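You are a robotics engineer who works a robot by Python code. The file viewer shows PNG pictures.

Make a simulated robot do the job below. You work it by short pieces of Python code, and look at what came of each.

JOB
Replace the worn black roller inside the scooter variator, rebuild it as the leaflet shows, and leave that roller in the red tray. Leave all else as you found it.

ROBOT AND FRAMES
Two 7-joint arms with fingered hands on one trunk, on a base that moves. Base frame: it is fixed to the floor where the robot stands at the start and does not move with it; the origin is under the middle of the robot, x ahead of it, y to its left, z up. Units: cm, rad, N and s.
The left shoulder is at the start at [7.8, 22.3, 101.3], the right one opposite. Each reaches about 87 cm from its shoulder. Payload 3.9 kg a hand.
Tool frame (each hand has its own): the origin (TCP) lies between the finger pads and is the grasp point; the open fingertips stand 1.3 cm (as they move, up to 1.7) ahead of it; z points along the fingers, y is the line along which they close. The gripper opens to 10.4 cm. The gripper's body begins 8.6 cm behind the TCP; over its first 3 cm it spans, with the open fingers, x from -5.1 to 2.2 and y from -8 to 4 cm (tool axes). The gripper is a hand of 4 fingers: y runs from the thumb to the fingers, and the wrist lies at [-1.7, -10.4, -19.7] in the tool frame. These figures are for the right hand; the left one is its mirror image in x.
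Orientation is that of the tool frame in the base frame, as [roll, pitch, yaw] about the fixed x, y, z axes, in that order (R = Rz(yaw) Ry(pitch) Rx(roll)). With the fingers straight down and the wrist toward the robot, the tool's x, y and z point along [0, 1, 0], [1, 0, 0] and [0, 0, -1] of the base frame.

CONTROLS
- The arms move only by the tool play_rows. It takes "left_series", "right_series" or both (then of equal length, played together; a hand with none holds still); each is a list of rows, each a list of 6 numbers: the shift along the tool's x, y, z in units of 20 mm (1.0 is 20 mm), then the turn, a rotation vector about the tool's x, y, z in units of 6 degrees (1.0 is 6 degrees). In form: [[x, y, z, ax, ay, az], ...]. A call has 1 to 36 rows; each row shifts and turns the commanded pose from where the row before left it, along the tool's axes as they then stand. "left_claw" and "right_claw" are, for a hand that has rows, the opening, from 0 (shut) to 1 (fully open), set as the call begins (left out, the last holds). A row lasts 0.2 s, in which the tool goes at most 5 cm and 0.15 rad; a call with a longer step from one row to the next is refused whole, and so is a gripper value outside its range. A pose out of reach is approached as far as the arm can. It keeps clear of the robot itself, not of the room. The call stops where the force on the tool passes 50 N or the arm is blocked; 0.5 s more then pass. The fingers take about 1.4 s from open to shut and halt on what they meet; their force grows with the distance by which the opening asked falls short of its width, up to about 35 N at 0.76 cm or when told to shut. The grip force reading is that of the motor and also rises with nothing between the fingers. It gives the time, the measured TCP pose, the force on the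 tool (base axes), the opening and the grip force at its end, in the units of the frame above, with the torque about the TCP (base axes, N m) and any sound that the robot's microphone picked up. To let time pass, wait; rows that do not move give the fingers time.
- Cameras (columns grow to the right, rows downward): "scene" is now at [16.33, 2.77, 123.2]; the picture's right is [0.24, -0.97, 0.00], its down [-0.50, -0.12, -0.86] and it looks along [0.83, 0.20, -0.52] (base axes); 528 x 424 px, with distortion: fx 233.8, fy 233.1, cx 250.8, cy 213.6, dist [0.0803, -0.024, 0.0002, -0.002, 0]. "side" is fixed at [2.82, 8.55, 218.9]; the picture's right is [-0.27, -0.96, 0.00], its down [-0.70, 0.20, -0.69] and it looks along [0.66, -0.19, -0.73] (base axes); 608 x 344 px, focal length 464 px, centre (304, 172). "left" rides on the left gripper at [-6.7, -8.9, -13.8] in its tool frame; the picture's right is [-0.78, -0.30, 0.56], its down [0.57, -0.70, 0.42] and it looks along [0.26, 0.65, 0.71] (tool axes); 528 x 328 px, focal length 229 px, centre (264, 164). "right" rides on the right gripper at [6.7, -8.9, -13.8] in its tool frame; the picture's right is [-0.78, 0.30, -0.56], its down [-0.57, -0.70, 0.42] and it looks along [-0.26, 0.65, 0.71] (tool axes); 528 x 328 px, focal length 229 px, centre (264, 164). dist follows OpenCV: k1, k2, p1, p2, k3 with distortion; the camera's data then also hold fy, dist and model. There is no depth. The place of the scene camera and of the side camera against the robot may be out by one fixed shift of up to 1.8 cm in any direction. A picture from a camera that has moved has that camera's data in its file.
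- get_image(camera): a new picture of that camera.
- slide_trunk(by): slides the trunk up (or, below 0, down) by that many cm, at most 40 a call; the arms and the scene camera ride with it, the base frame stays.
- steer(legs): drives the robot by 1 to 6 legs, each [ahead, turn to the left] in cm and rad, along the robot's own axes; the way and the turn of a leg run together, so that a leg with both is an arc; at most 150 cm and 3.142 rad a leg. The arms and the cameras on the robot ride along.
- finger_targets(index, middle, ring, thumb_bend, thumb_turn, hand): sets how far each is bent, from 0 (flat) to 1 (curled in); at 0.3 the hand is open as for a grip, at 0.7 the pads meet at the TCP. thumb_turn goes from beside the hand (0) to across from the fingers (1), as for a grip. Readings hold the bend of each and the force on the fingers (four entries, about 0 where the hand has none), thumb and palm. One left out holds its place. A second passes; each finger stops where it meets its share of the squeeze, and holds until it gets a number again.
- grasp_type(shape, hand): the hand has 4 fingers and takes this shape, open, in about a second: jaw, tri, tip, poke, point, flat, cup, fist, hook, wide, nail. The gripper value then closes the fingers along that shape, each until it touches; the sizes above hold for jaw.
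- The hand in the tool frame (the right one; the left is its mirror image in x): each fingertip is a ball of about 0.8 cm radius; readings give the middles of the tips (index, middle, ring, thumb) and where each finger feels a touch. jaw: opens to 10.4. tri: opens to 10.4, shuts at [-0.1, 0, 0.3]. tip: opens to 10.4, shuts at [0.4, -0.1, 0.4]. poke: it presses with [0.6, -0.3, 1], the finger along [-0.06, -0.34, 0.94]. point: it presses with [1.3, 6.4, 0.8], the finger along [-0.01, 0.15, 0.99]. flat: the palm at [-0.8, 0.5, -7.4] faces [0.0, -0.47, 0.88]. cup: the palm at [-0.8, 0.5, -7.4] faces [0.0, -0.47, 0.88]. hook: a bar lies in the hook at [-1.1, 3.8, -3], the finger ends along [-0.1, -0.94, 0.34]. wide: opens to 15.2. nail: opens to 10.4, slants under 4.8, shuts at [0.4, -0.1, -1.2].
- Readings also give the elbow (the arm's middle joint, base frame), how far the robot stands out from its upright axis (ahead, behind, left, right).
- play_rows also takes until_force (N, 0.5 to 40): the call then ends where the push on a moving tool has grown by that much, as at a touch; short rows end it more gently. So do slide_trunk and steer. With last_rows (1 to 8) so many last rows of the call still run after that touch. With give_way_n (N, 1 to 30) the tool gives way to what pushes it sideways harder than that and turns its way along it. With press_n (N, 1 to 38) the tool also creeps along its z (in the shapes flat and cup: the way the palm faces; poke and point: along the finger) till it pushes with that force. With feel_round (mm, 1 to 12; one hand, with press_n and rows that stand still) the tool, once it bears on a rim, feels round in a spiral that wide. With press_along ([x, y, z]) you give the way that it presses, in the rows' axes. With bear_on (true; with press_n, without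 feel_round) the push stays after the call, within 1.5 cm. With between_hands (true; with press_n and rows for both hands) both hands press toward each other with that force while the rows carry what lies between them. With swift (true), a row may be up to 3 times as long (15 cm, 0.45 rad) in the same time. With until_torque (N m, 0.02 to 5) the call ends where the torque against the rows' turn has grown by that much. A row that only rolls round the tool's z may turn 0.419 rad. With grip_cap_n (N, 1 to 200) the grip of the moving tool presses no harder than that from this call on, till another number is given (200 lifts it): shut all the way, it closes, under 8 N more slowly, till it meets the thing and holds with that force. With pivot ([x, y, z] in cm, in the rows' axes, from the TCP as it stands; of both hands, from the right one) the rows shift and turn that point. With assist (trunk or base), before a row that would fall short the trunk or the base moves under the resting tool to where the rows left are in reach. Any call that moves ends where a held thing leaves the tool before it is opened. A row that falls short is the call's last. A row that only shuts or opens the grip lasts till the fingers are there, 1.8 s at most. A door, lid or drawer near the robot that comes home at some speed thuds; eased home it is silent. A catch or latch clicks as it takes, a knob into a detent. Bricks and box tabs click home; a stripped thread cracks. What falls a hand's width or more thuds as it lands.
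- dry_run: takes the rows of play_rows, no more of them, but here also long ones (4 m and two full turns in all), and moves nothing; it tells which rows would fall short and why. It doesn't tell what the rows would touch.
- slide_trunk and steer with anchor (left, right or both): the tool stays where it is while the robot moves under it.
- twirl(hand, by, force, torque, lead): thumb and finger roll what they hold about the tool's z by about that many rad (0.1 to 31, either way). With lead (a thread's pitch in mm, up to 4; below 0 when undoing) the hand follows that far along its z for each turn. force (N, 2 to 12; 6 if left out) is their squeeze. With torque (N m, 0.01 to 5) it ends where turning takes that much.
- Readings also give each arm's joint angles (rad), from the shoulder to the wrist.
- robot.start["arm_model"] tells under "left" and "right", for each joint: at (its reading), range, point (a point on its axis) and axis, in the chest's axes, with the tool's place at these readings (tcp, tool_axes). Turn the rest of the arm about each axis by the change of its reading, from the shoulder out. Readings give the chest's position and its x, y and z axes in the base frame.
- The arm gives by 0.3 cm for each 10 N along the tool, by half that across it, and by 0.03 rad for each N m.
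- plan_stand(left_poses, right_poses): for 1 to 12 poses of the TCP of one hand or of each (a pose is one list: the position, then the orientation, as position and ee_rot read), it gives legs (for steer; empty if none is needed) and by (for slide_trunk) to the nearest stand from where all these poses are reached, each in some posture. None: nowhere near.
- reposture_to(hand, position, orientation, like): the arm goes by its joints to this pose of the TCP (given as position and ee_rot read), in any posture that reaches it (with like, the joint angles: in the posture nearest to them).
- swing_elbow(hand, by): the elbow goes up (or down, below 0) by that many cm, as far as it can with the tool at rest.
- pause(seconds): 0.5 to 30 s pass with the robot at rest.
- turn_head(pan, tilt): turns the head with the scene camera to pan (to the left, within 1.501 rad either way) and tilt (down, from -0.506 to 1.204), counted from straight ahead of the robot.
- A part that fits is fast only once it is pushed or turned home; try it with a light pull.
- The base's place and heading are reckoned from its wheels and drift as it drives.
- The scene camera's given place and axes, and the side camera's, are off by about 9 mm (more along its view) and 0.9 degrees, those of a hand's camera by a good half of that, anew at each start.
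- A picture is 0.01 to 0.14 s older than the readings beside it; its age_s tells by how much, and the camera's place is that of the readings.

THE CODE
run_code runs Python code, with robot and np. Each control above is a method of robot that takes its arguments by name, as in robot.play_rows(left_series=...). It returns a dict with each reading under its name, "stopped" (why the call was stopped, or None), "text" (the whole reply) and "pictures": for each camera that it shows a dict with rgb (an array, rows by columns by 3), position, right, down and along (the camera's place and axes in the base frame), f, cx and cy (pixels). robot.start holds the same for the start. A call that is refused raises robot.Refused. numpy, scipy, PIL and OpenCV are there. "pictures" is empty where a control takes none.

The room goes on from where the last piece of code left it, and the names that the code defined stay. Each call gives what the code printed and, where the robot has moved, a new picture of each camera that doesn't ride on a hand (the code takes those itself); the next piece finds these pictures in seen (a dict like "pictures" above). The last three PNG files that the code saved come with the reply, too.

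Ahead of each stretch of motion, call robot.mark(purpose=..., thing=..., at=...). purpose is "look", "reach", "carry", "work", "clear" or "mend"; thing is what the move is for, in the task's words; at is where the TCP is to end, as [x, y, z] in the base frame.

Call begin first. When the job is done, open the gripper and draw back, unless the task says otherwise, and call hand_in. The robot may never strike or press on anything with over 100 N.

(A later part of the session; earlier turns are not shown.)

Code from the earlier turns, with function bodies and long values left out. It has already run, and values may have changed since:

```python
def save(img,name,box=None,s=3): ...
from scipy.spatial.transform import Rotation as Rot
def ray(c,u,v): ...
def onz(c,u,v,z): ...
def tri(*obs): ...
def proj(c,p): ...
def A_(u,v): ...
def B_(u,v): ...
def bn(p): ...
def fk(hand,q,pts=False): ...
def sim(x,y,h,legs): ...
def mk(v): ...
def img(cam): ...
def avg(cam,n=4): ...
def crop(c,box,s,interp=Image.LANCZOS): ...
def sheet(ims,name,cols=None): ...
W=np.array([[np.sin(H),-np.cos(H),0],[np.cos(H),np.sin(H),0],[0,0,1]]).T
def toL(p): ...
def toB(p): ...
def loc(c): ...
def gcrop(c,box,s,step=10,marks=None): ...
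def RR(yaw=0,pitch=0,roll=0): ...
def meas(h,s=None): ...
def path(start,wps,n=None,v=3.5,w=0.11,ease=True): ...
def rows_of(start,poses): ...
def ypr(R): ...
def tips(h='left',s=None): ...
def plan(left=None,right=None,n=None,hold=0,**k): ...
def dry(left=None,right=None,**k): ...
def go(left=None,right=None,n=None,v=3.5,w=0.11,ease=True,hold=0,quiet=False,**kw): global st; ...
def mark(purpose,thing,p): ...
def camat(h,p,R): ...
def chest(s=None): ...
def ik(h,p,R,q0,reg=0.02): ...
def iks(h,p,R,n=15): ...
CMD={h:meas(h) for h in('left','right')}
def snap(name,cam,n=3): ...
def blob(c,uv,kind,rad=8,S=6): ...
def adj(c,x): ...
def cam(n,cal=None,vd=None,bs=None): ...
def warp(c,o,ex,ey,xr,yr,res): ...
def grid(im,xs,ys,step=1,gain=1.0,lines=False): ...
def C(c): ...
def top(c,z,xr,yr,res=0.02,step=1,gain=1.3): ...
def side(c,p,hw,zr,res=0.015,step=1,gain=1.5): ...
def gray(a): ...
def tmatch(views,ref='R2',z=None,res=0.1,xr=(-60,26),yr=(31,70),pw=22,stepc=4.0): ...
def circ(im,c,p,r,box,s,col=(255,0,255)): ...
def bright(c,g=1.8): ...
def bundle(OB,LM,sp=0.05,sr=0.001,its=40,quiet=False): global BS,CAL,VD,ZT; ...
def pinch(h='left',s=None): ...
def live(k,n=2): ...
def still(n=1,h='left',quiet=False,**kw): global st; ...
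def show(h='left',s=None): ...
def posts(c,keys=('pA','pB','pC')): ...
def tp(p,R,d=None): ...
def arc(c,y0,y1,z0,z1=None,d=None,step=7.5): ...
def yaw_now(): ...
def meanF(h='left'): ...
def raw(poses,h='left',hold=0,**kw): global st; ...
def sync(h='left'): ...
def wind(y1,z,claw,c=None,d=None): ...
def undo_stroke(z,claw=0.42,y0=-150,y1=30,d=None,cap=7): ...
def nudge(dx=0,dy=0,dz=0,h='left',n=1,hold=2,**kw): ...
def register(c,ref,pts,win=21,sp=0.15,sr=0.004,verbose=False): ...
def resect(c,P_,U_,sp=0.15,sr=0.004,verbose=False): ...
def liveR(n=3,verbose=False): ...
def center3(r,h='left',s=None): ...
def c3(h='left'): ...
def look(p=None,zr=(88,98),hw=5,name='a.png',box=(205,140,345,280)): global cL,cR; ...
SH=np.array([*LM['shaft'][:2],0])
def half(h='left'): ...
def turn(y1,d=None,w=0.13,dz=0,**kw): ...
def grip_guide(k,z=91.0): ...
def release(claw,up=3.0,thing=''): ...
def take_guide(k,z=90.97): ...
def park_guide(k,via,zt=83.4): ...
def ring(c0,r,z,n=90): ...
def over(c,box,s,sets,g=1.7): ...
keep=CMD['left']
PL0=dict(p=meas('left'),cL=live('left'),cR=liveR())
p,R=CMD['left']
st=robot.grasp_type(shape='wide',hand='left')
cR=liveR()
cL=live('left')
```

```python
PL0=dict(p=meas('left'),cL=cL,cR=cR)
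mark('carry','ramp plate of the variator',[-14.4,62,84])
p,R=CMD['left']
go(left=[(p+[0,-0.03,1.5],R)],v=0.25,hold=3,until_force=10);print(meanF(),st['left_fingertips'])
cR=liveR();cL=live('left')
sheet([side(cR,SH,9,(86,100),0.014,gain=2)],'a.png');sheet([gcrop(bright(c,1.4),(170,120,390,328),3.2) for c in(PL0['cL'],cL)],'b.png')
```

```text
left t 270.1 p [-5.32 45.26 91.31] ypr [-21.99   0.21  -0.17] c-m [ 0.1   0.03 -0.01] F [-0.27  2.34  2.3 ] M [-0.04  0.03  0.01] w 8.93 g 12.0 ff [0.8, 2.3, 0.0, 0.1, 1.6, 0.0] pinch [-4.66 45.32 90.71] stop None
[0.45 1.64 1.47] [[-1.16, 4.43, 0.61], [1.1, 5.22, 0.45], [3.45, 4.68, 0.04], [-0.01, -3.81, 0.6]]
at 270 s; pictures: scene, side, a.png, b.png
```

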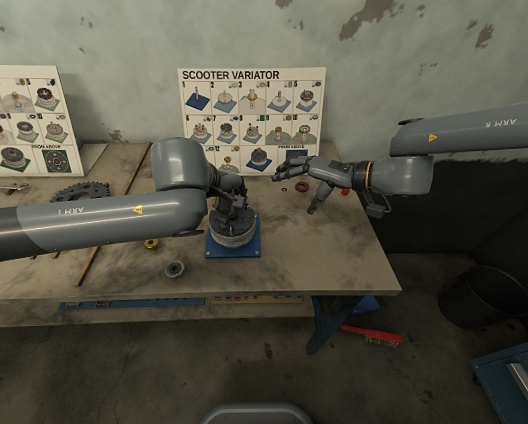

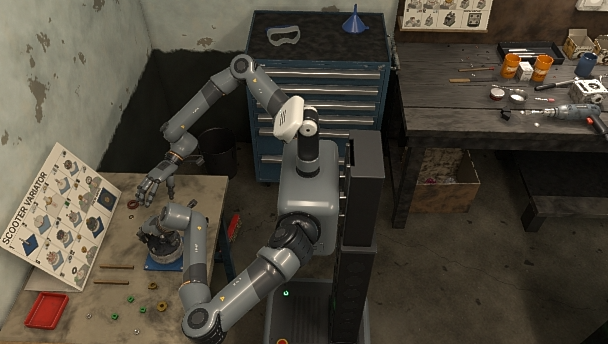

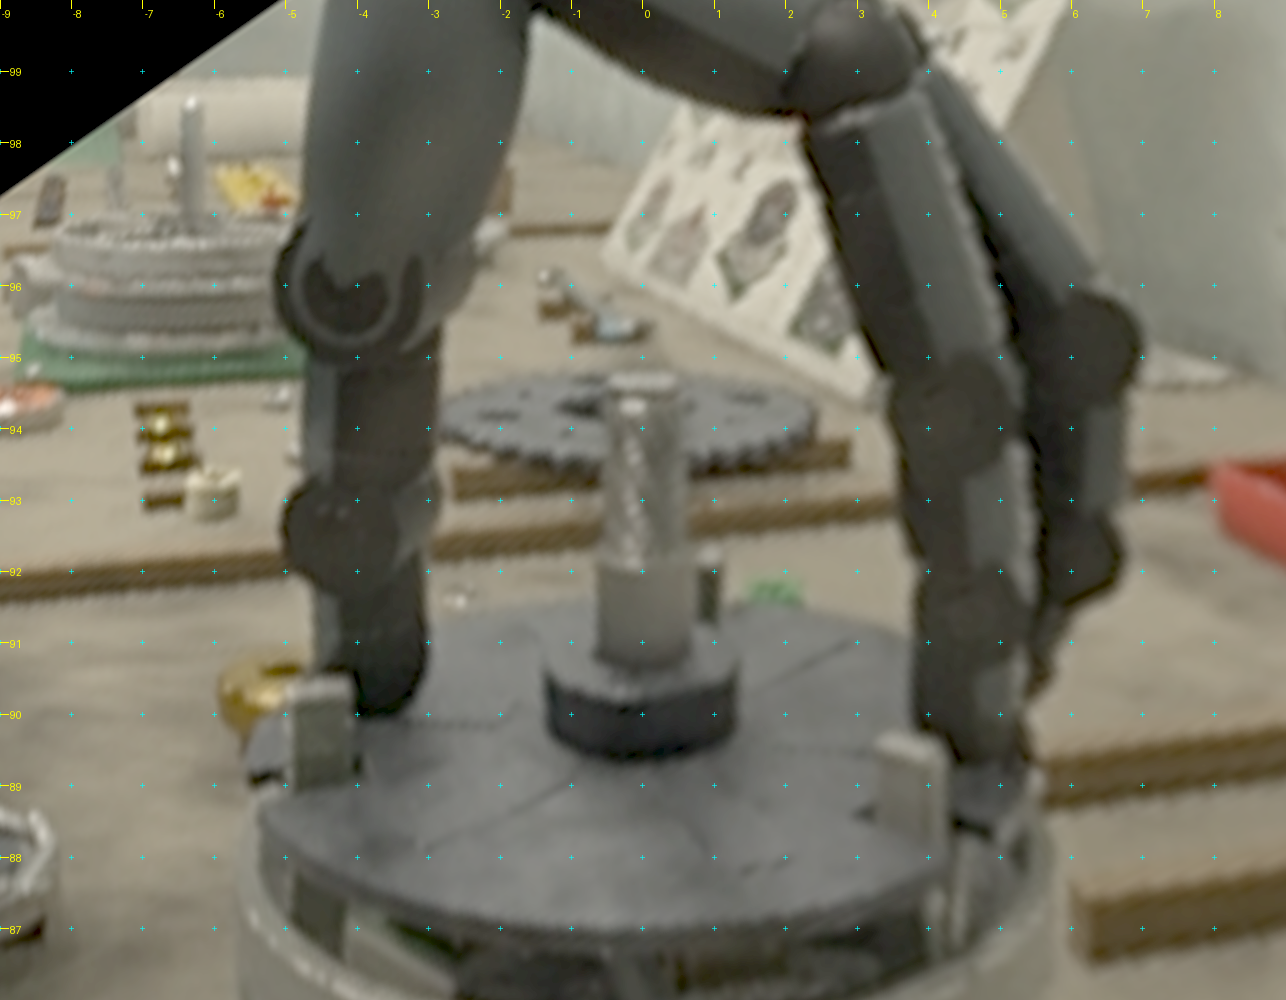

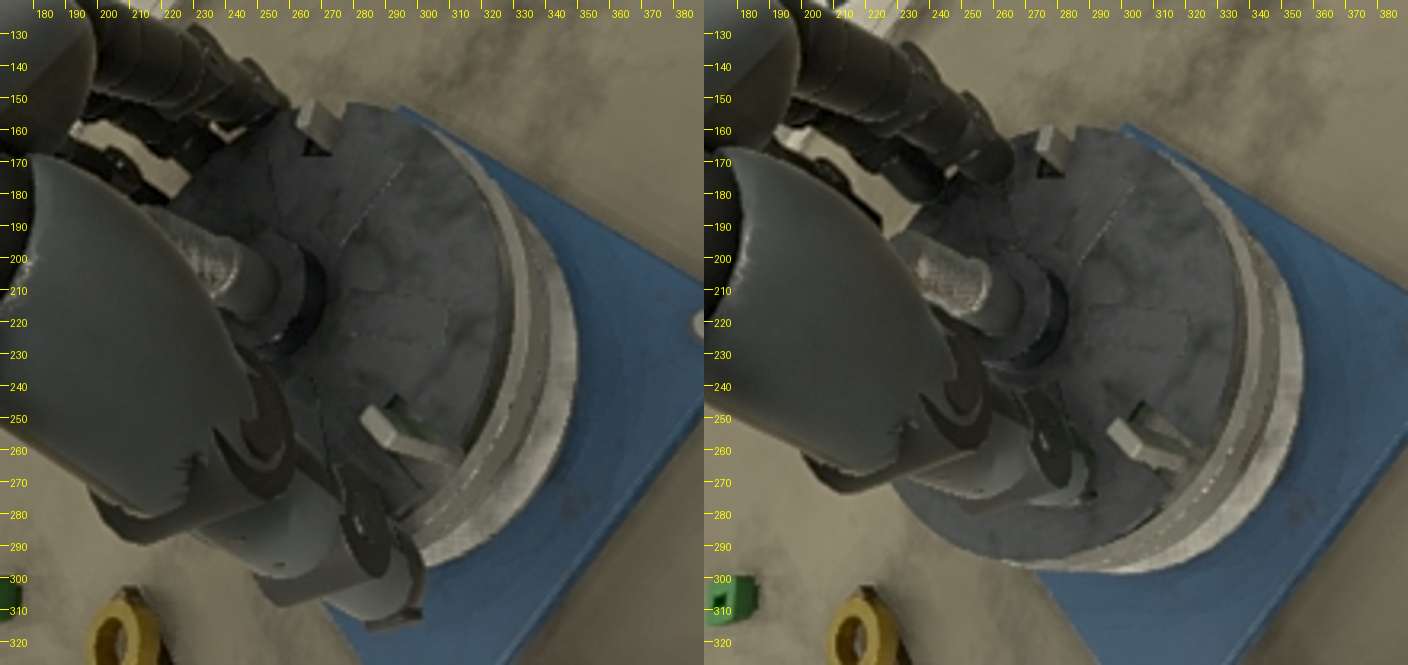

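```python
mark('mend','ramp plate of the variator',[SH[0],SH[1],89.7])
p,R=CMD['left']
go(left=[(p+[0,0,0.5],R)],n=1,hold=3,left_claw=0.77,quiet=True)
go(left=[(np.array([SH[0],SH[1]-0.03,89.7]),RR(-22,1.2))],v=0.6,hold=1,until_force=4)
if not st['stopped']:
    still(4,left_claw=0.0,grip_cap_n=12);print(meanF(),st['left_fingertips'],[k for k in st if 'touch' in k]);print([l for l in st['text'].split('\n') if 'touch' in l])
    ims=[side(liveR(),SH,8,(87,93),0.014,gain=2)]
    for i in range(3):
        nudge(0,0,0.15,hold=3,quiet=True);print(meas('left')[0],meanF(),st['left_finger forces'],tips()[[0,1,3],2],st['left_fingertips'],st['stopped'])
        if st['stopped']: break
    ims.append(side(liveR(),SH,8,(87,93),0.014,gain=2))
    sheet(ims,'a.png',1)
```

```text
left t 272.4 p [-5.31 45.14 89.73] ypr [-22.16   1.12  -0.06] c-m [ 0.08  0.11 -0.03] F [-0.06  0.19  1.  ] M [ 0.02 -0.02 -0.01] w 11.92 g 0.1 ff [0.1, 0.0, 0.0, 0.0, 0.0, 0.1] pinch [-4.72 44.83 89.95] stop None
left t 274.2 p [-5.19 45.25 89.84] ypr [-22.16   1.12  -0.06] c-m [-0.03  0.01 -0.14] F [ 1.24 -0.84  2.8 ] M [-0.03  0.01  0.01] w 10.47 g 11.7 ff [7.3, 3.5, 0.0, 0.0, 10.8, 0.0] pinch [-4.68 45.03 89.64] stop None
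[ 0.44 -0.11  1.  ] [[-1.21, 6.01, 0.27], [1.12, 5.89, 0.4], [3.35, 5.37, 0.03], [0.1, -6.04, 0.13]] ['left_touch']
['left_touch: [[-1.06, 5.34, -0.18], [1.07, 5.46, 0.12], -, [0.06, -5.14, -0.29]]']
[-5.28 45.25 89.8 ] [ 1.93 -0.67 -0.39] [7.1, 4.1, 0.0, 0.0, 10.1, 0.0] [89.65 89.51 89.63] [[-1.21, 6.01, 0.27], [1.12, 5.89, 0.4], [3.35, 5.37, 0.03], [-0.05, -5.94, 0.05]] None
[-5.23 45.17 89.95] [ 1.87 -0.14 -0.47] [6.4, 3.7, 0.0, 0.0, 9.2, 0.0] [89.8  89.66 89.62] [[-1.21, 6.01, 0.27], [1.12, 5.89, 0.4], [3.35, 5.37, 0.03], [-0.01, -5.95, 0.21]] None
[-5.28 45.27 90.  ] [ 2.27  0.3  -1.35] [6.5, 3.6, 0.0, 0.0, 8.8, 0.0] [89.84 89.71 89.68] [[-1.21, 6.01, 0.27], [1.12, 5.89, 0.4], [3.35, 5.37, 0.03], [-0.01, -5.95, 0.21]] None
at 277 s; pictures: scene, side, a.png
```

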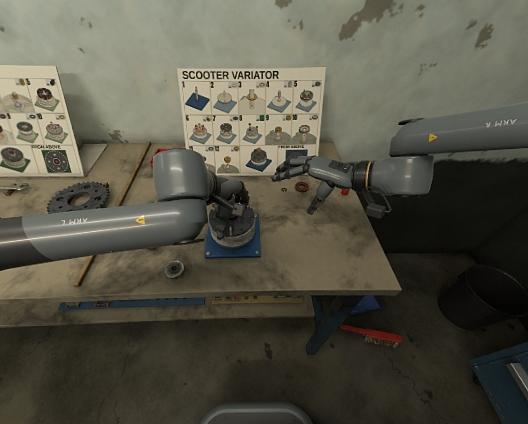

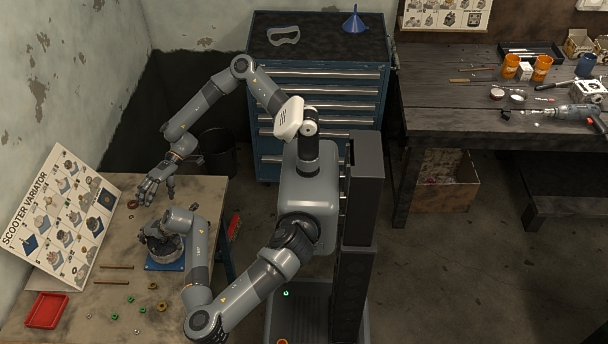

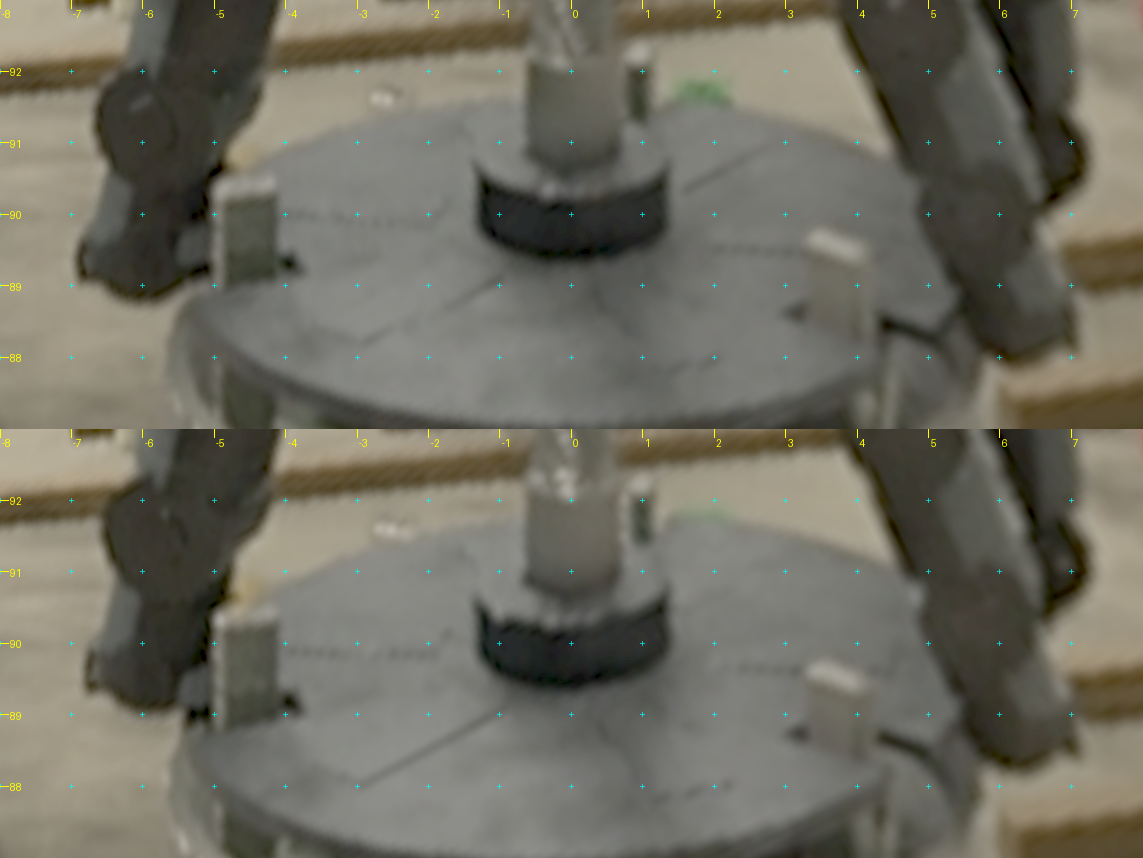

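```python
ims=[]
for i in range(4):
    f=meanF();nudge(0.04*f[0],0.04*f[1],0.12,hold=3,quiet=True);print(meas('left')[0],meanF(),np.array(st['left_moment'])@W,st['left_finger forces'],tips()[[0,1,3],2],st['left_touch'],st['stopped'])
    if i in(1,3): ims.append(side(liveR(),SH,8,(87,93),0.014,gain=2))
    if st['stopped'] or st['left_finger forces'][4]<5: break
sheet(ims,'a.png',1)
```

```text
[-5.22 45.3  90.18] [ 1.88 -0.51 -2.09] [-0.06  0.02  0.03] [5.8, 3.8, 0.0, 0.1, 8.5, 0.0] [89.99 89.88 89.87] [[-1.02, 5.35, 0.04], [1.14, 5.38, 0.2], None, [0.07, -5.31, 0.27]] None
[-5.09 45.38 90.46] [ 2.03  2.15 -0.09] [-0.3   0.09 -0.02] [5.1, 4.5, 0.1, 0.1, 6.4, 0.0] [90.19 90.15 90.18] [[-1.08, 5.24, 0.15], [1.17, 5.32, 0.39], None, [0.12, -5.26, 0.74]] None
[-4.92 45.57 90.8 ] [2.11 3.24 3.84] [-0.23  0.07 -0.02] [7.3, 2.7, 0.0, 0.1, 5.6, 0.0] [90.54 90.51 90.31] [[-1.0, 4.83, 0.47], [1.05, 4.94, 0.48], None, [0.12, -4.9, 1.06]] None
[-4.91 45.79 91.07] [3.39 5.91 5.4 ] [-0.17  0.06 -0.03] [6.6, 2.4, 0.1, 0.0, 5.0, 0.0] [90.75 90.82 90.47] [[-1.01, 4.83, 0.65], [1.09, 4.88, 0.57], None, [0.01, -4.84, 1.09]] None
at 281 s; pictures: scene, side, a.png
```

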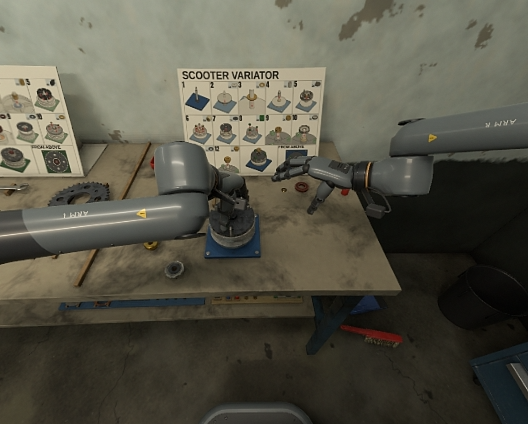

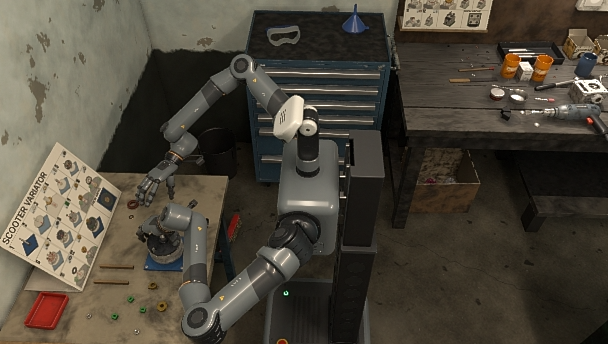

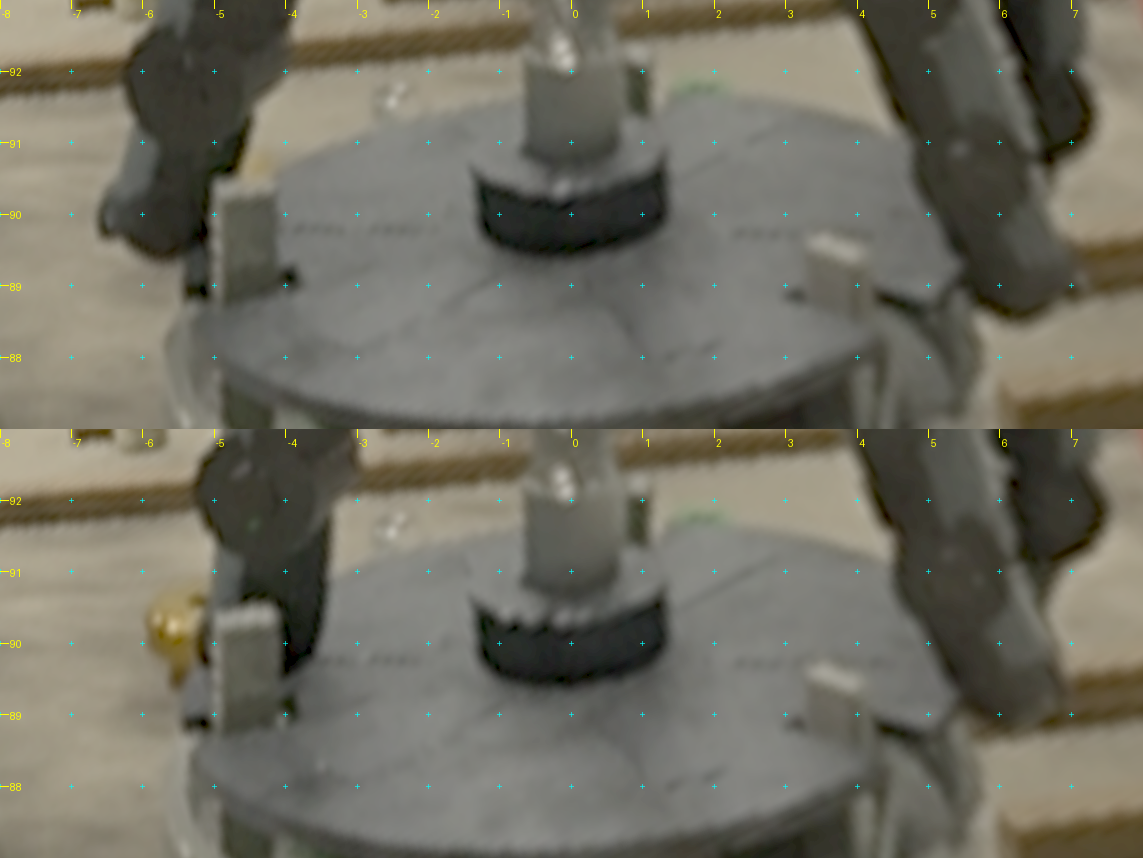

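```python
mark('mend','ramp plate of the variator',[SH[0]-0.4,SH[1],92])
p,R=CMD['left']
go(left=[(p+[0,0,0.8],R),(np.array([SH[0]-0.45,SH[1]+0.1,95.0]),RR(-15))],n=5,left_claw=0.75,quiet=True)
st=robot.grasp_type(shape='nail',hand='left');print(st['left_fingertips'])
still(3,left_claw=0.35);print(st['left_fingertips'],st['left_bend'])
cR=liveR();cL=live('left')
sheet([side(cR,SH,7,(87,102),0.014,gain=2)],'a.png');sheet([gcrop(bright(cL,1.4),(190,140,390,328),4)],'b.png')
```

```text
[[-1.15, 5.99, 0.35], [1.16, -0.36, -4.43], [3.05, -0.75, -5.07], [0.0, -6.06, 0.1]]
left t 284.8 p [-5.79 45.5  95.01] ypr [-15.06   0.32  -0.06] c-m [ 0.11 -0.12 -0.01] F [0.54 0.29 0.2 ] M [-0.   -0.02  0.  ] w 3.64 g 0.0 ff [0.0, 0.0, 0.1, 0.0, 0.0, 0.0] pinch [-5.28 45.3  96.23] stop None
[[-0.95, 2.51, -1.18], [1.13, -0.35, -4.57], [3.0, -0.69, -5.4], [-0.13, -2.62, -1.26]] [0.68, 0.93, 0.95, 0.46, 1.0]
at 285 s; pictures: scene, side, a.png, b.png
```

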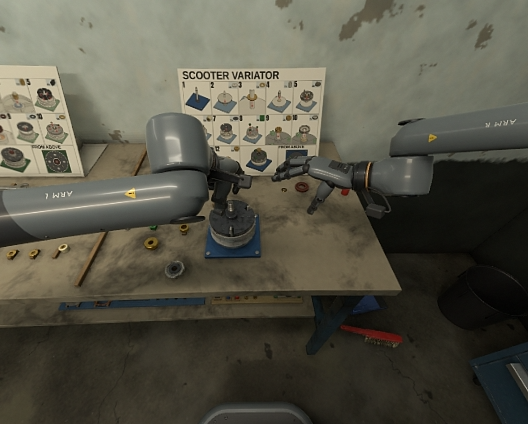

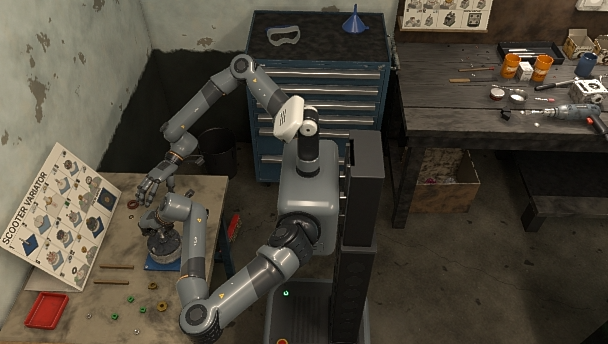

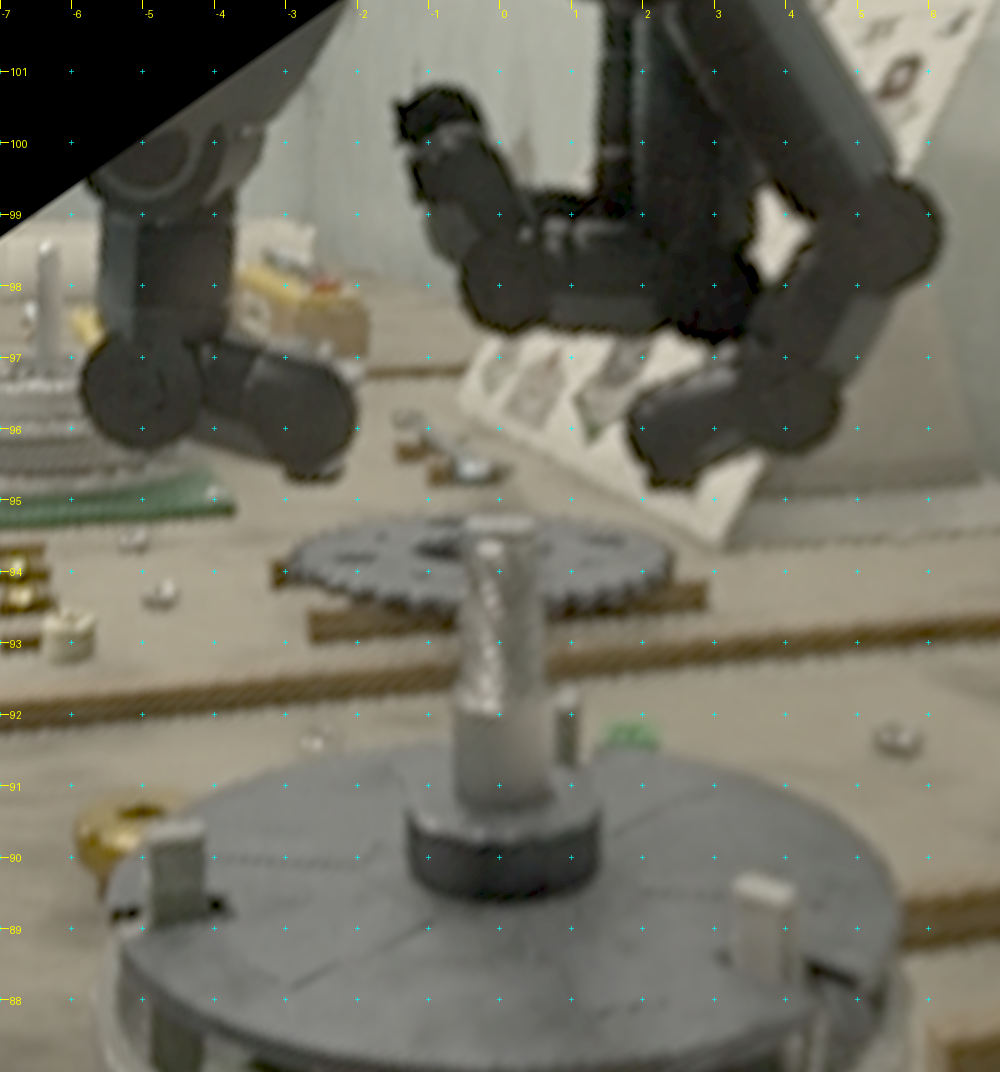

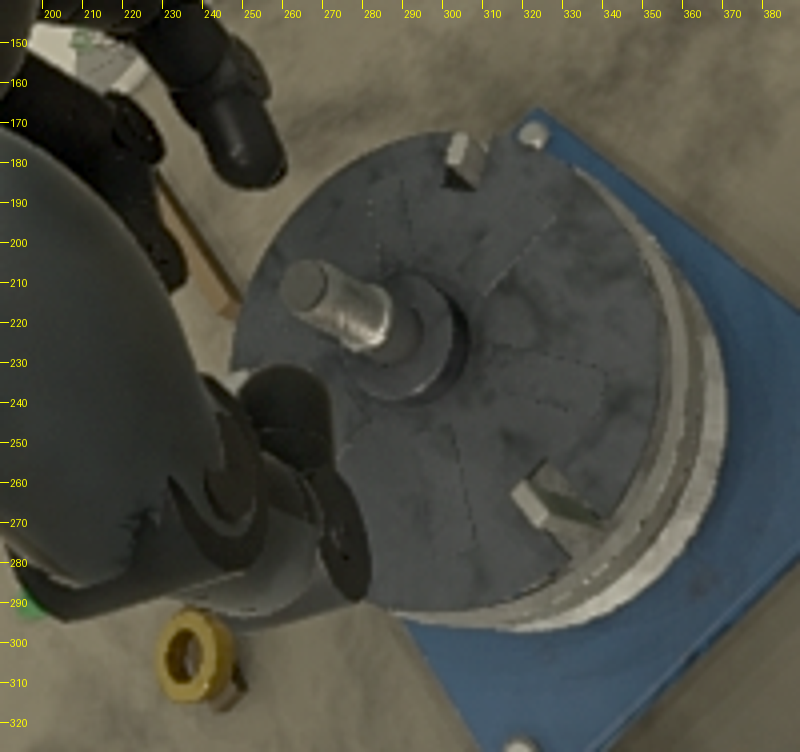

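```python
DN=np.array([-0.48,-0.08,-1.22])
def lean(R,axis_deg,ang):
    a=np.radians(axis_deg);return Rot.from_rotvec(np.radians(ang)*np.array([np.cos(a),np.sin(a),0])).as_matrix()@R
RN=lean(RR(-22),56,-4);print(RN[:,2],RN[:,0])
mark('reach','ramp plate of the variator',[SH[0]-0.4,SH[1],89.6])
half()
go(left=[tp([SH[0],SH[1],95.3],RN,DN),tp([SH[0],SH[1],91.5],RN,DN)],v=1.0,hold=1,until_force=3)
if not st['stopped']:
    half();go(left=[tp([SH[0],SH[1],90.4],RN,DN)],v=0.15,ease=False,until_force=2.5);print(tips(),st['left_touch'])
cR=liveR();cL=live('left')
sheet([side(cR,SH,6,(87,97),0.012,gain=2),gcrop(bright(cL,1.4),(190,140,330,280),6)],'a.png')
```

```text
[ 0.06 -0.04 -1.  ] [-0.93  0.37 -0.07]
left t 287.3 p [-5.55 45.4  90.24] ypr [-21.76  -0.78  -3.84] c-m [-0.02  0.09  0.01] F [0.57 0.19 0.7 ] M [-0.02  0.03  0.01] w 3.68 g 0.0 ff [0.1, 0.0, 0.0, 0.1, 0.0, 0.0] pinch [-5.11 45.19 91.57] stop None
left t 289.3 p [-5.54 45.54 89.5 ] ypr [-21.76  -0.78  -3.84] c-m [0. 0. 0.] F [-0.42  0.91  0.7 ] M [-0.01  0.02 -0.02] w 3.69 g 0.1 ff [0.8, 0.0, 0.0, 0.0, 0.1, 0.0] pinch [-5.13 45.34 90.73] stop stopped in row 8 (left hand): the force on the tool changed by as much as was asked; the commanded pose now lies on the row's line, as far along as the tool got
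    ["stopped in row 8 (left hand): the force on the tool changed by as much as was asked; the commanded pose now lies on the row's line, as far along as the tool got"]
[[-3.81 47.58 90.67]
 [-6.93 45.87 93.99]
 [-8.88 46.21 94.7 ]
 [-6.46 43.11 90.8 ]] [[-0.38, 2.09, -0.48], None, None, None]
at 289 s; pictures: scene, side, a.png
```

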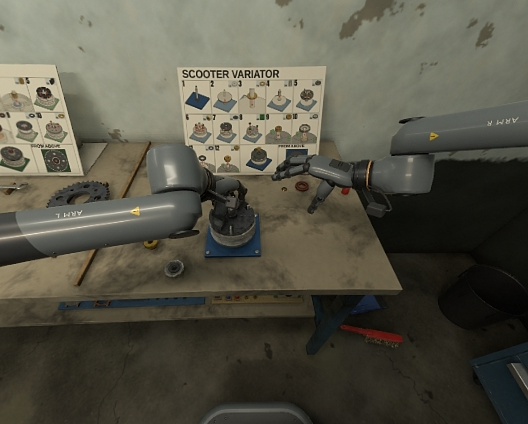

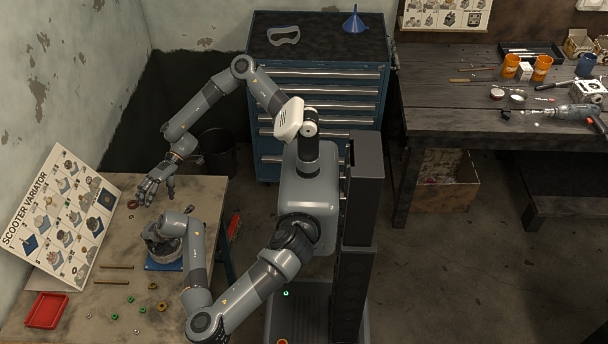

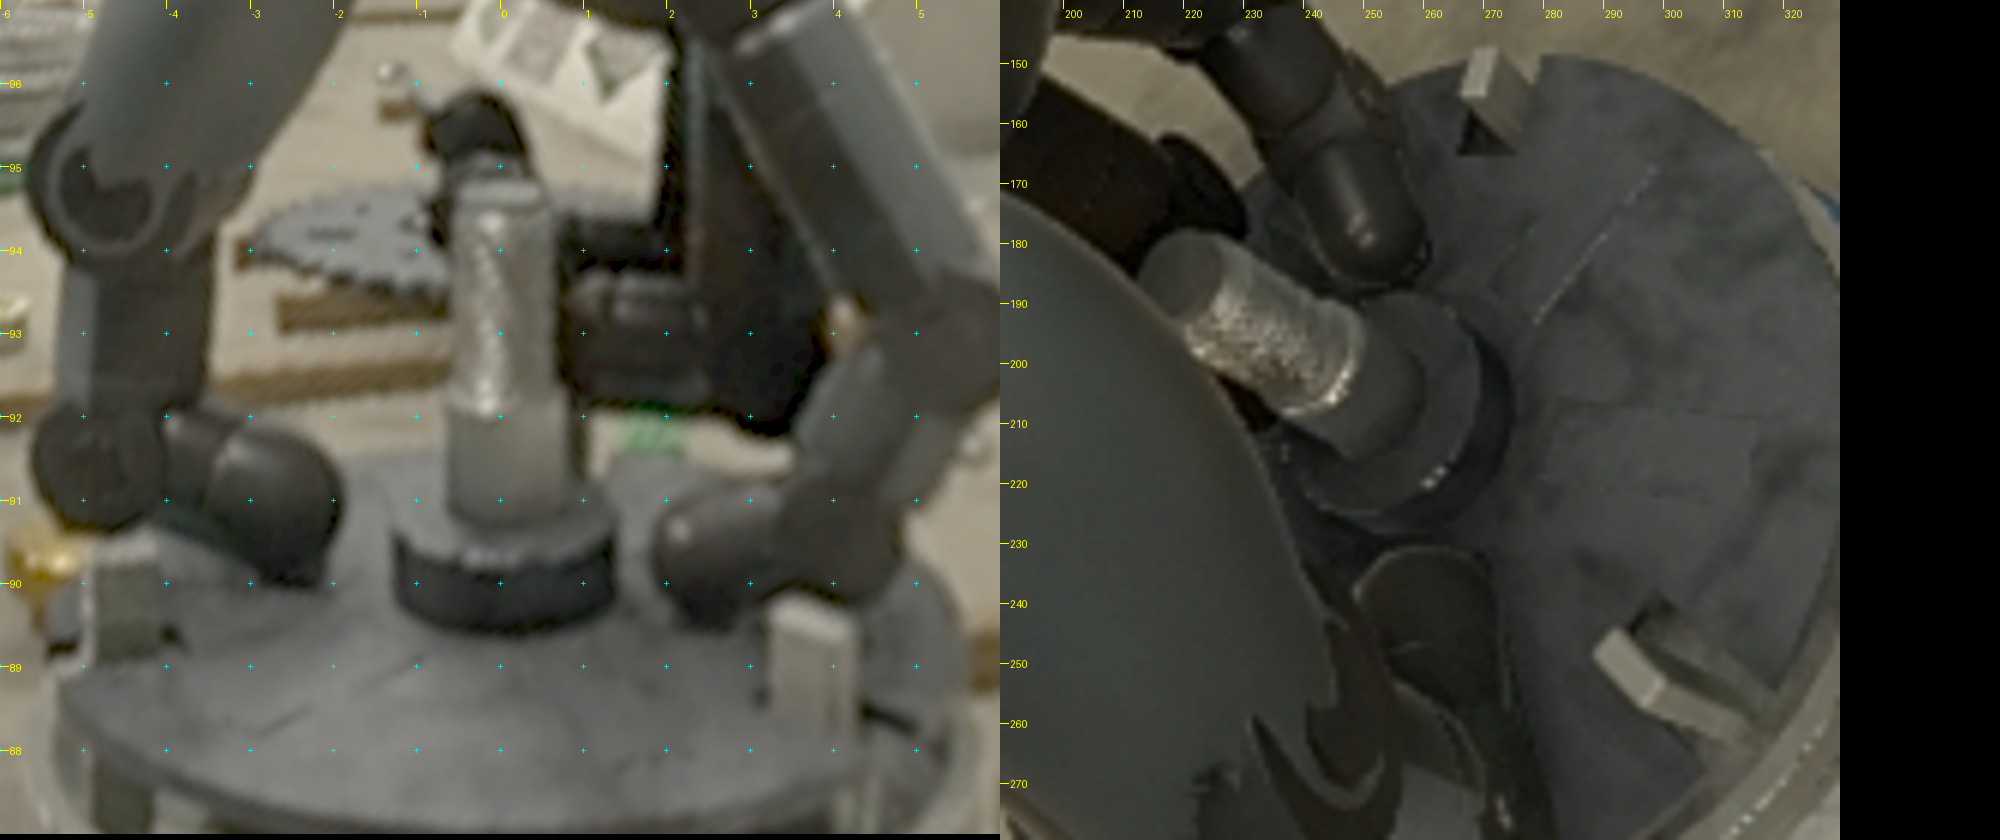

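```python
nudge(-0.06,-0.05,0,hold=0,quiet=True);keep=CMD['left']
still(2,left_claw=0.0,grip_cap_n=12,press_n=3);print(tips()[[0,3]],st['left_touch'],st['left_fingertips'])
CMD['left']=(np.r_[keep[0][:2],meas('left')[0][2]-0.08],keep[1])
PL0=dict(p=meas('left'),cL=live('left'),cR=liveR())
mark('carry','ramp plate of the variator',[-14.4,62,83.3])
nudge(0,0,0.7,n=3,hold=3);print(meanF(),tips()[[0,3]],st['left_touch'],st['left_fingertips'])
cR=liveR();cL=live('left')
sheet([side(PL0['cR'],SH,6,(87,94),0.012,gain=2),side(cR,SH,6,(87,94),0.012,gain=2)],'a.png',1)
```

```text
left t 292.2 p [-5.57 45.39 89.48] ypr [-21.8   -0.49  -4.01] c-m [0. 0. 0.] F [-0.06  0.19  4.  ] M [ 0.02 -0.03 -0.01] w 2.46 g 11.9 ff [10.6, 0.0, 0.0, 0.1, 10.6, 0.1] pinch [-5.22 45.29 90.84] stop None
[[-4.07 46.9  90.76]
 [-6.38 43.67 90.92]] [[-0.69, 1.51, -0.92], None, None, [-0.06, -1.29, -1.18]] [[-0.92, 1.95, -1.24], [1.18, -0.23, -5.6], [3.01, -0.46, -6.43], [0.01, -1.91, -1.43]]
left t 293.6 p [-5.56 45.45 89.9 ] ypr [-21.75  -0.78  -3.78] c-m [-0.04  0.04  0.2 ] F [ 1.24 -1.16 -2.9 ] M [-0.02  0.    0.01] w 2.34 g 11.7 ff [9.4, 0.0, 0.0, 0.0, 9.6, 0.0] pinch [-5.23 45.42 91.2 ] stop None
[ 0.86 -0.14 -2.59] [[-4.05 46.97 91.17]
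 [-6.4  43.87 91.22]] [[-0.74, 1.36, -0.98], None, None, [-0.12, -1.32, -1.3]] [[-0.92, 1.95, -1.24], [1.08, -0.21, -5.7], [3.01, -0.46, -6.43], [0.11, -1.8, -1.31]]
at 294 s; pictures: scene, side, a.png
```

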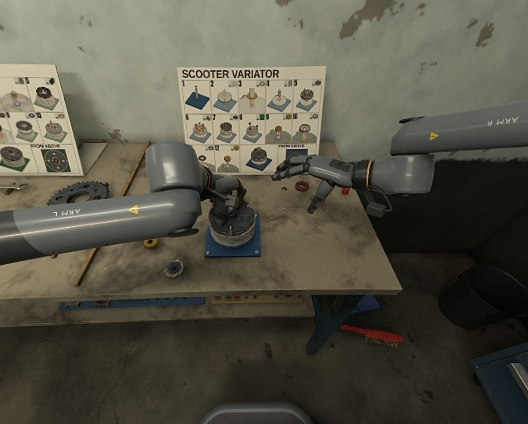

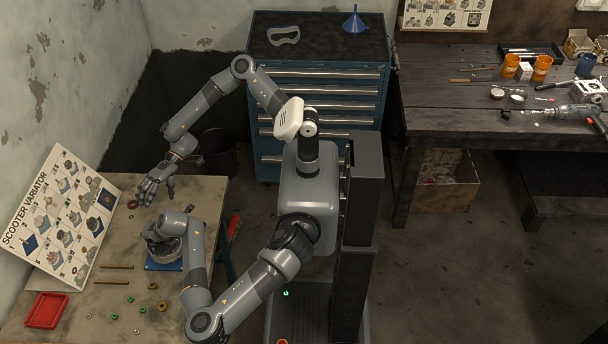

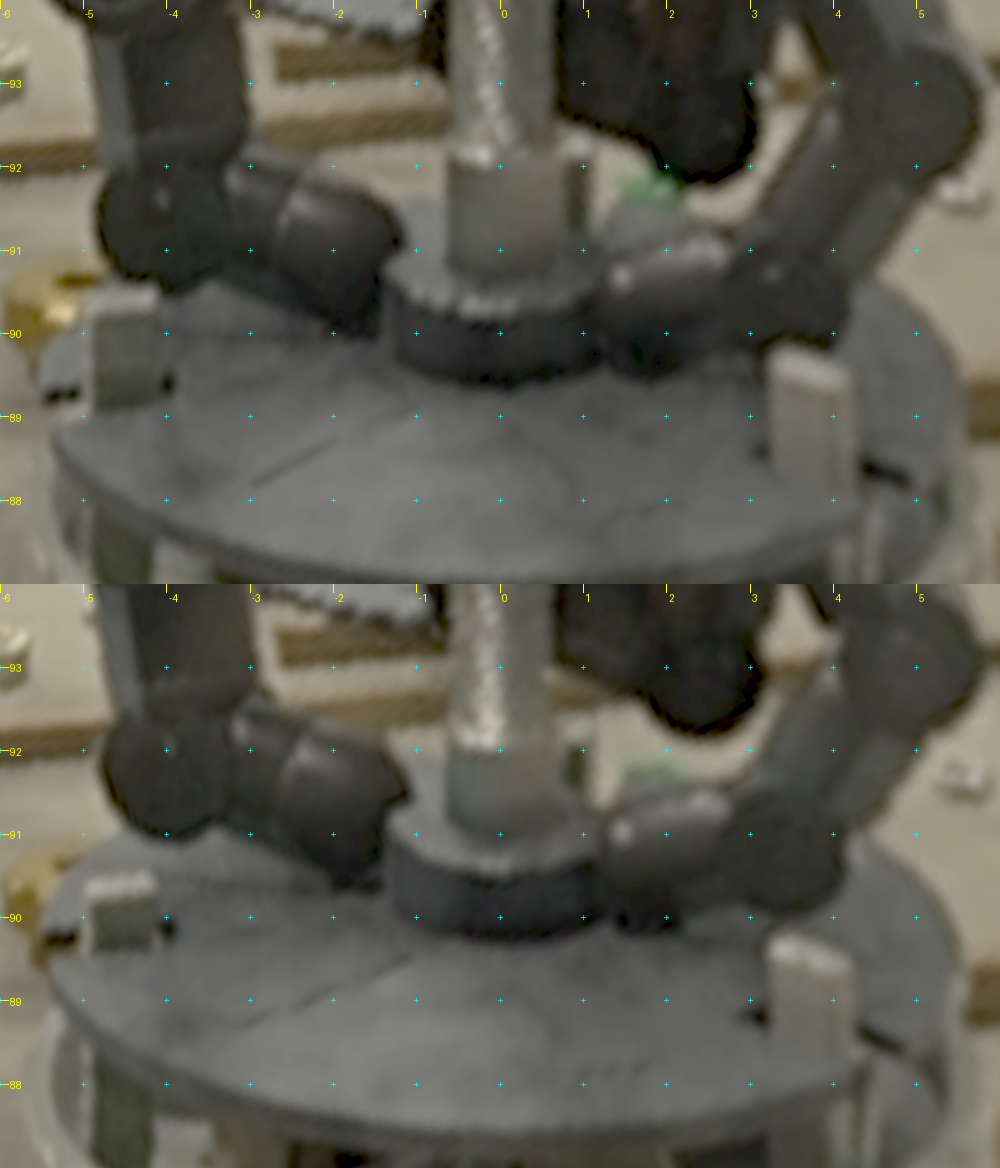

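```python
cLa=cL
nudge(0.04,0,2.8,n=7,hold=2);print(meanF(),tips()[[0,3]],st['left_touch'],st['left_fingertips'])
cR=liveR();cL=live('left')
sheet([side(cR,SH,7,(86,97),0.011,gain=2)],'a.png',1)
sheet([gcrop(bright(c,1.4),(200,140,340,300),4) for c in(PL0['cL'],cLa,cL)],'b.png')
```

```text
left t 295.5 p [-5.64 45.55 92.82] ypr [-21.81  -0.72  -3.84] c-m [ 0.08 -0.06  0.08] F [-0.04  0.73 -1.7 ] M [-0.04 -0.   -0.02] w 2.33 g 11.7 ff [9.7, 0.1, 0.1, 0.0, 9.7, 0.1] pinch [-5.24 45.47 94.13] stop None
[ 0.11 -0.1  -2.35] [[-4.13 47.07 94.09]
 [-6.36 43.88 94.16]] [[-0.68, 1.41, -1.02], None, None, [-0.21, -1.27, -1.29]] [[-0.92, 1.95, -1.24], [1.08, -0.21, -5.7], [3.01, -0.46, -6.43], [-0.04, -1.84, -1.32]]
at 296 s; pictures: scene, side, a.png, b.png
```

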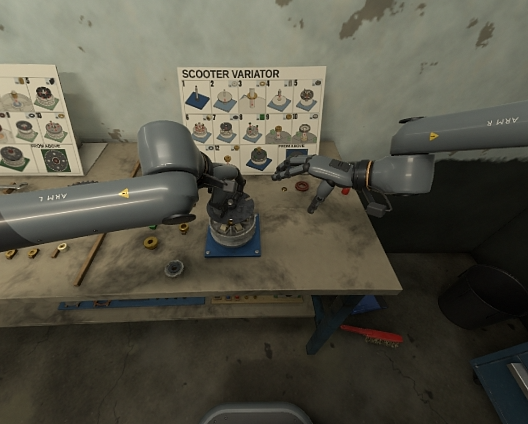

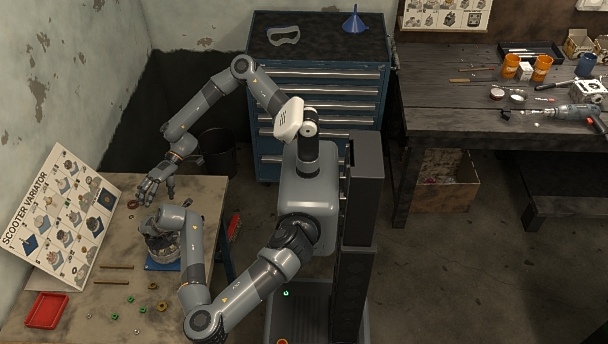

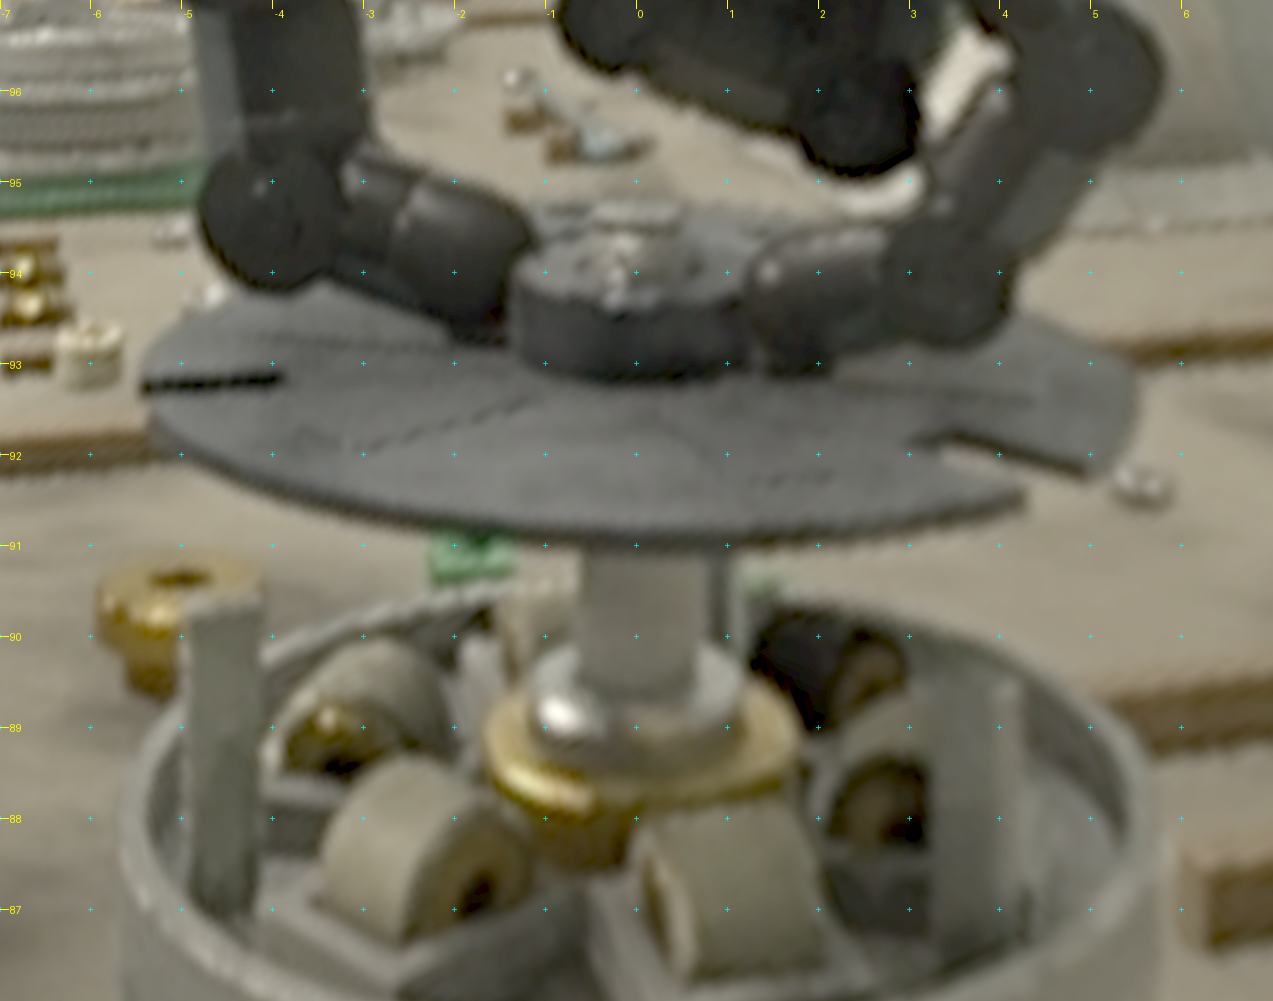

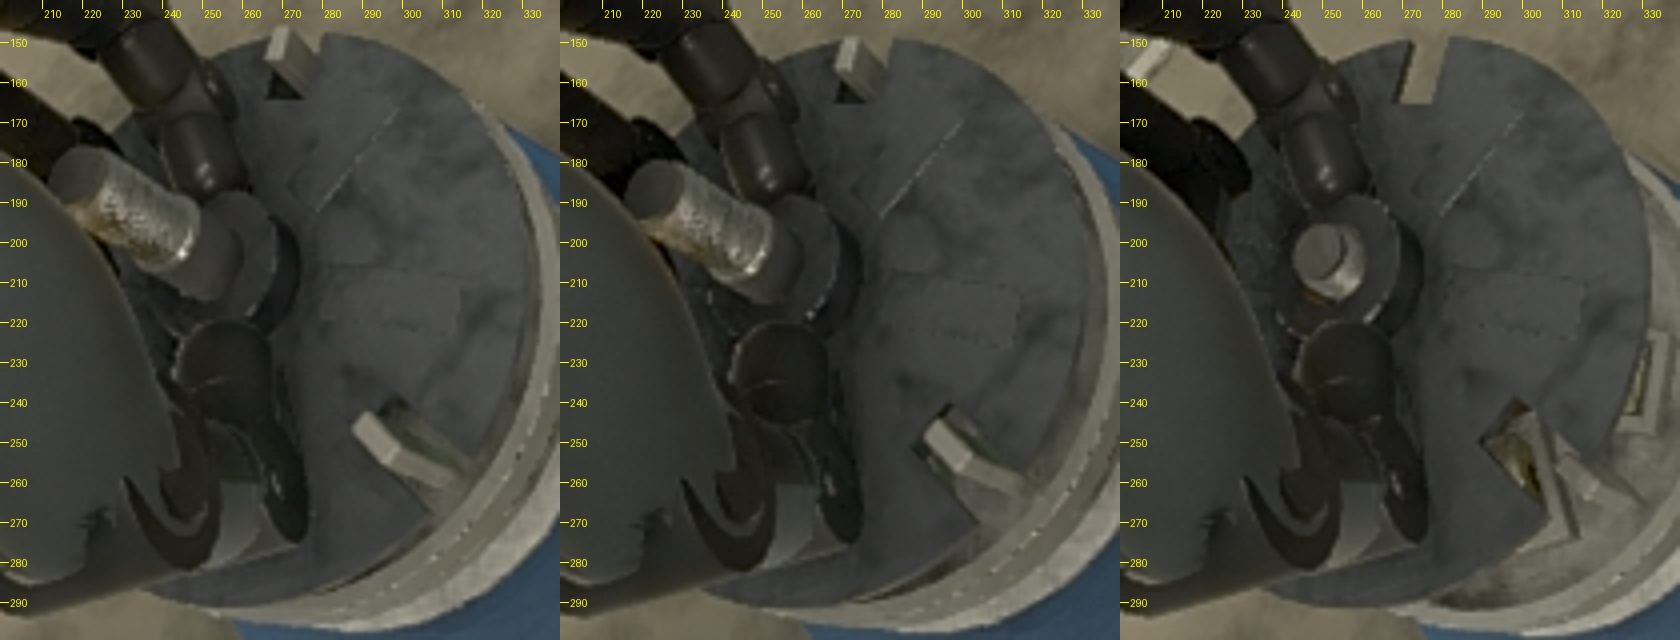

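```python
PLP=np.array([-14.2,61.9])
PL1=dict(p=meas('left'),cL=cL,cR=cR)
nudge(0,0,2.6,n=6,hold=0,quiet=True);PL2=dict(p=meas('left'),cL=live('left'),cR=liveR());show()
if not st['stopped'] and st['left_grip_width']>2.1:
    go(left=[tp([-6,46.8,97.1],RN,DN),tp([-9.5,53.3,96.3],RN,DN),tp([-13.2,60,91.5],RN,DN),tp([*PLP,87.5],RN,DN),tp([*PLP,85.0],RN,DN)],v=1.8)
    cL=live('left');cR=liveR()
    sheet([side(PL2['cR'],SH,7,(90,100),0.014,gain=2),side(cR,PLP,7,(80,90),0.014,gain=2)],'a.png',1)
    sheet([gcrop(bright(c,1.4),(170,120,370,328),3.5) for c in(PL2['cL'],cL)],'b.png')
```

```text
left t 297.2 p [-5.56 45.32 95.42] ypr [-21.81  -0.72  -3.84] c-m [0.   0.17 0.08] F [ 0.76 -0.06 -3.3 ] M [0.03 0.02 0.  ] w 2.33 g 11.8 ff [9.7, 0.0, 0.1, 0.1, 9.7, 0.0] pinch [-5.17 45.24 96.73] stop None
left t 301.3 p [-14.5   61.98  83.69] ypr [-22.33  -0.78  -3.78] c-m [-0.04  0.12  0.06] F [-0.19 -0.06 -2.2 ] M [-0.03  0.02 -0.05] w 2.33 g 11.8 ff [10.5, 0.0, 0.1, 0.0, 10.4, 0.0] pinch [-14.11  61.9   85.  ] stop None
at 301 s; pictures: scene, side, a.png, b.png
```

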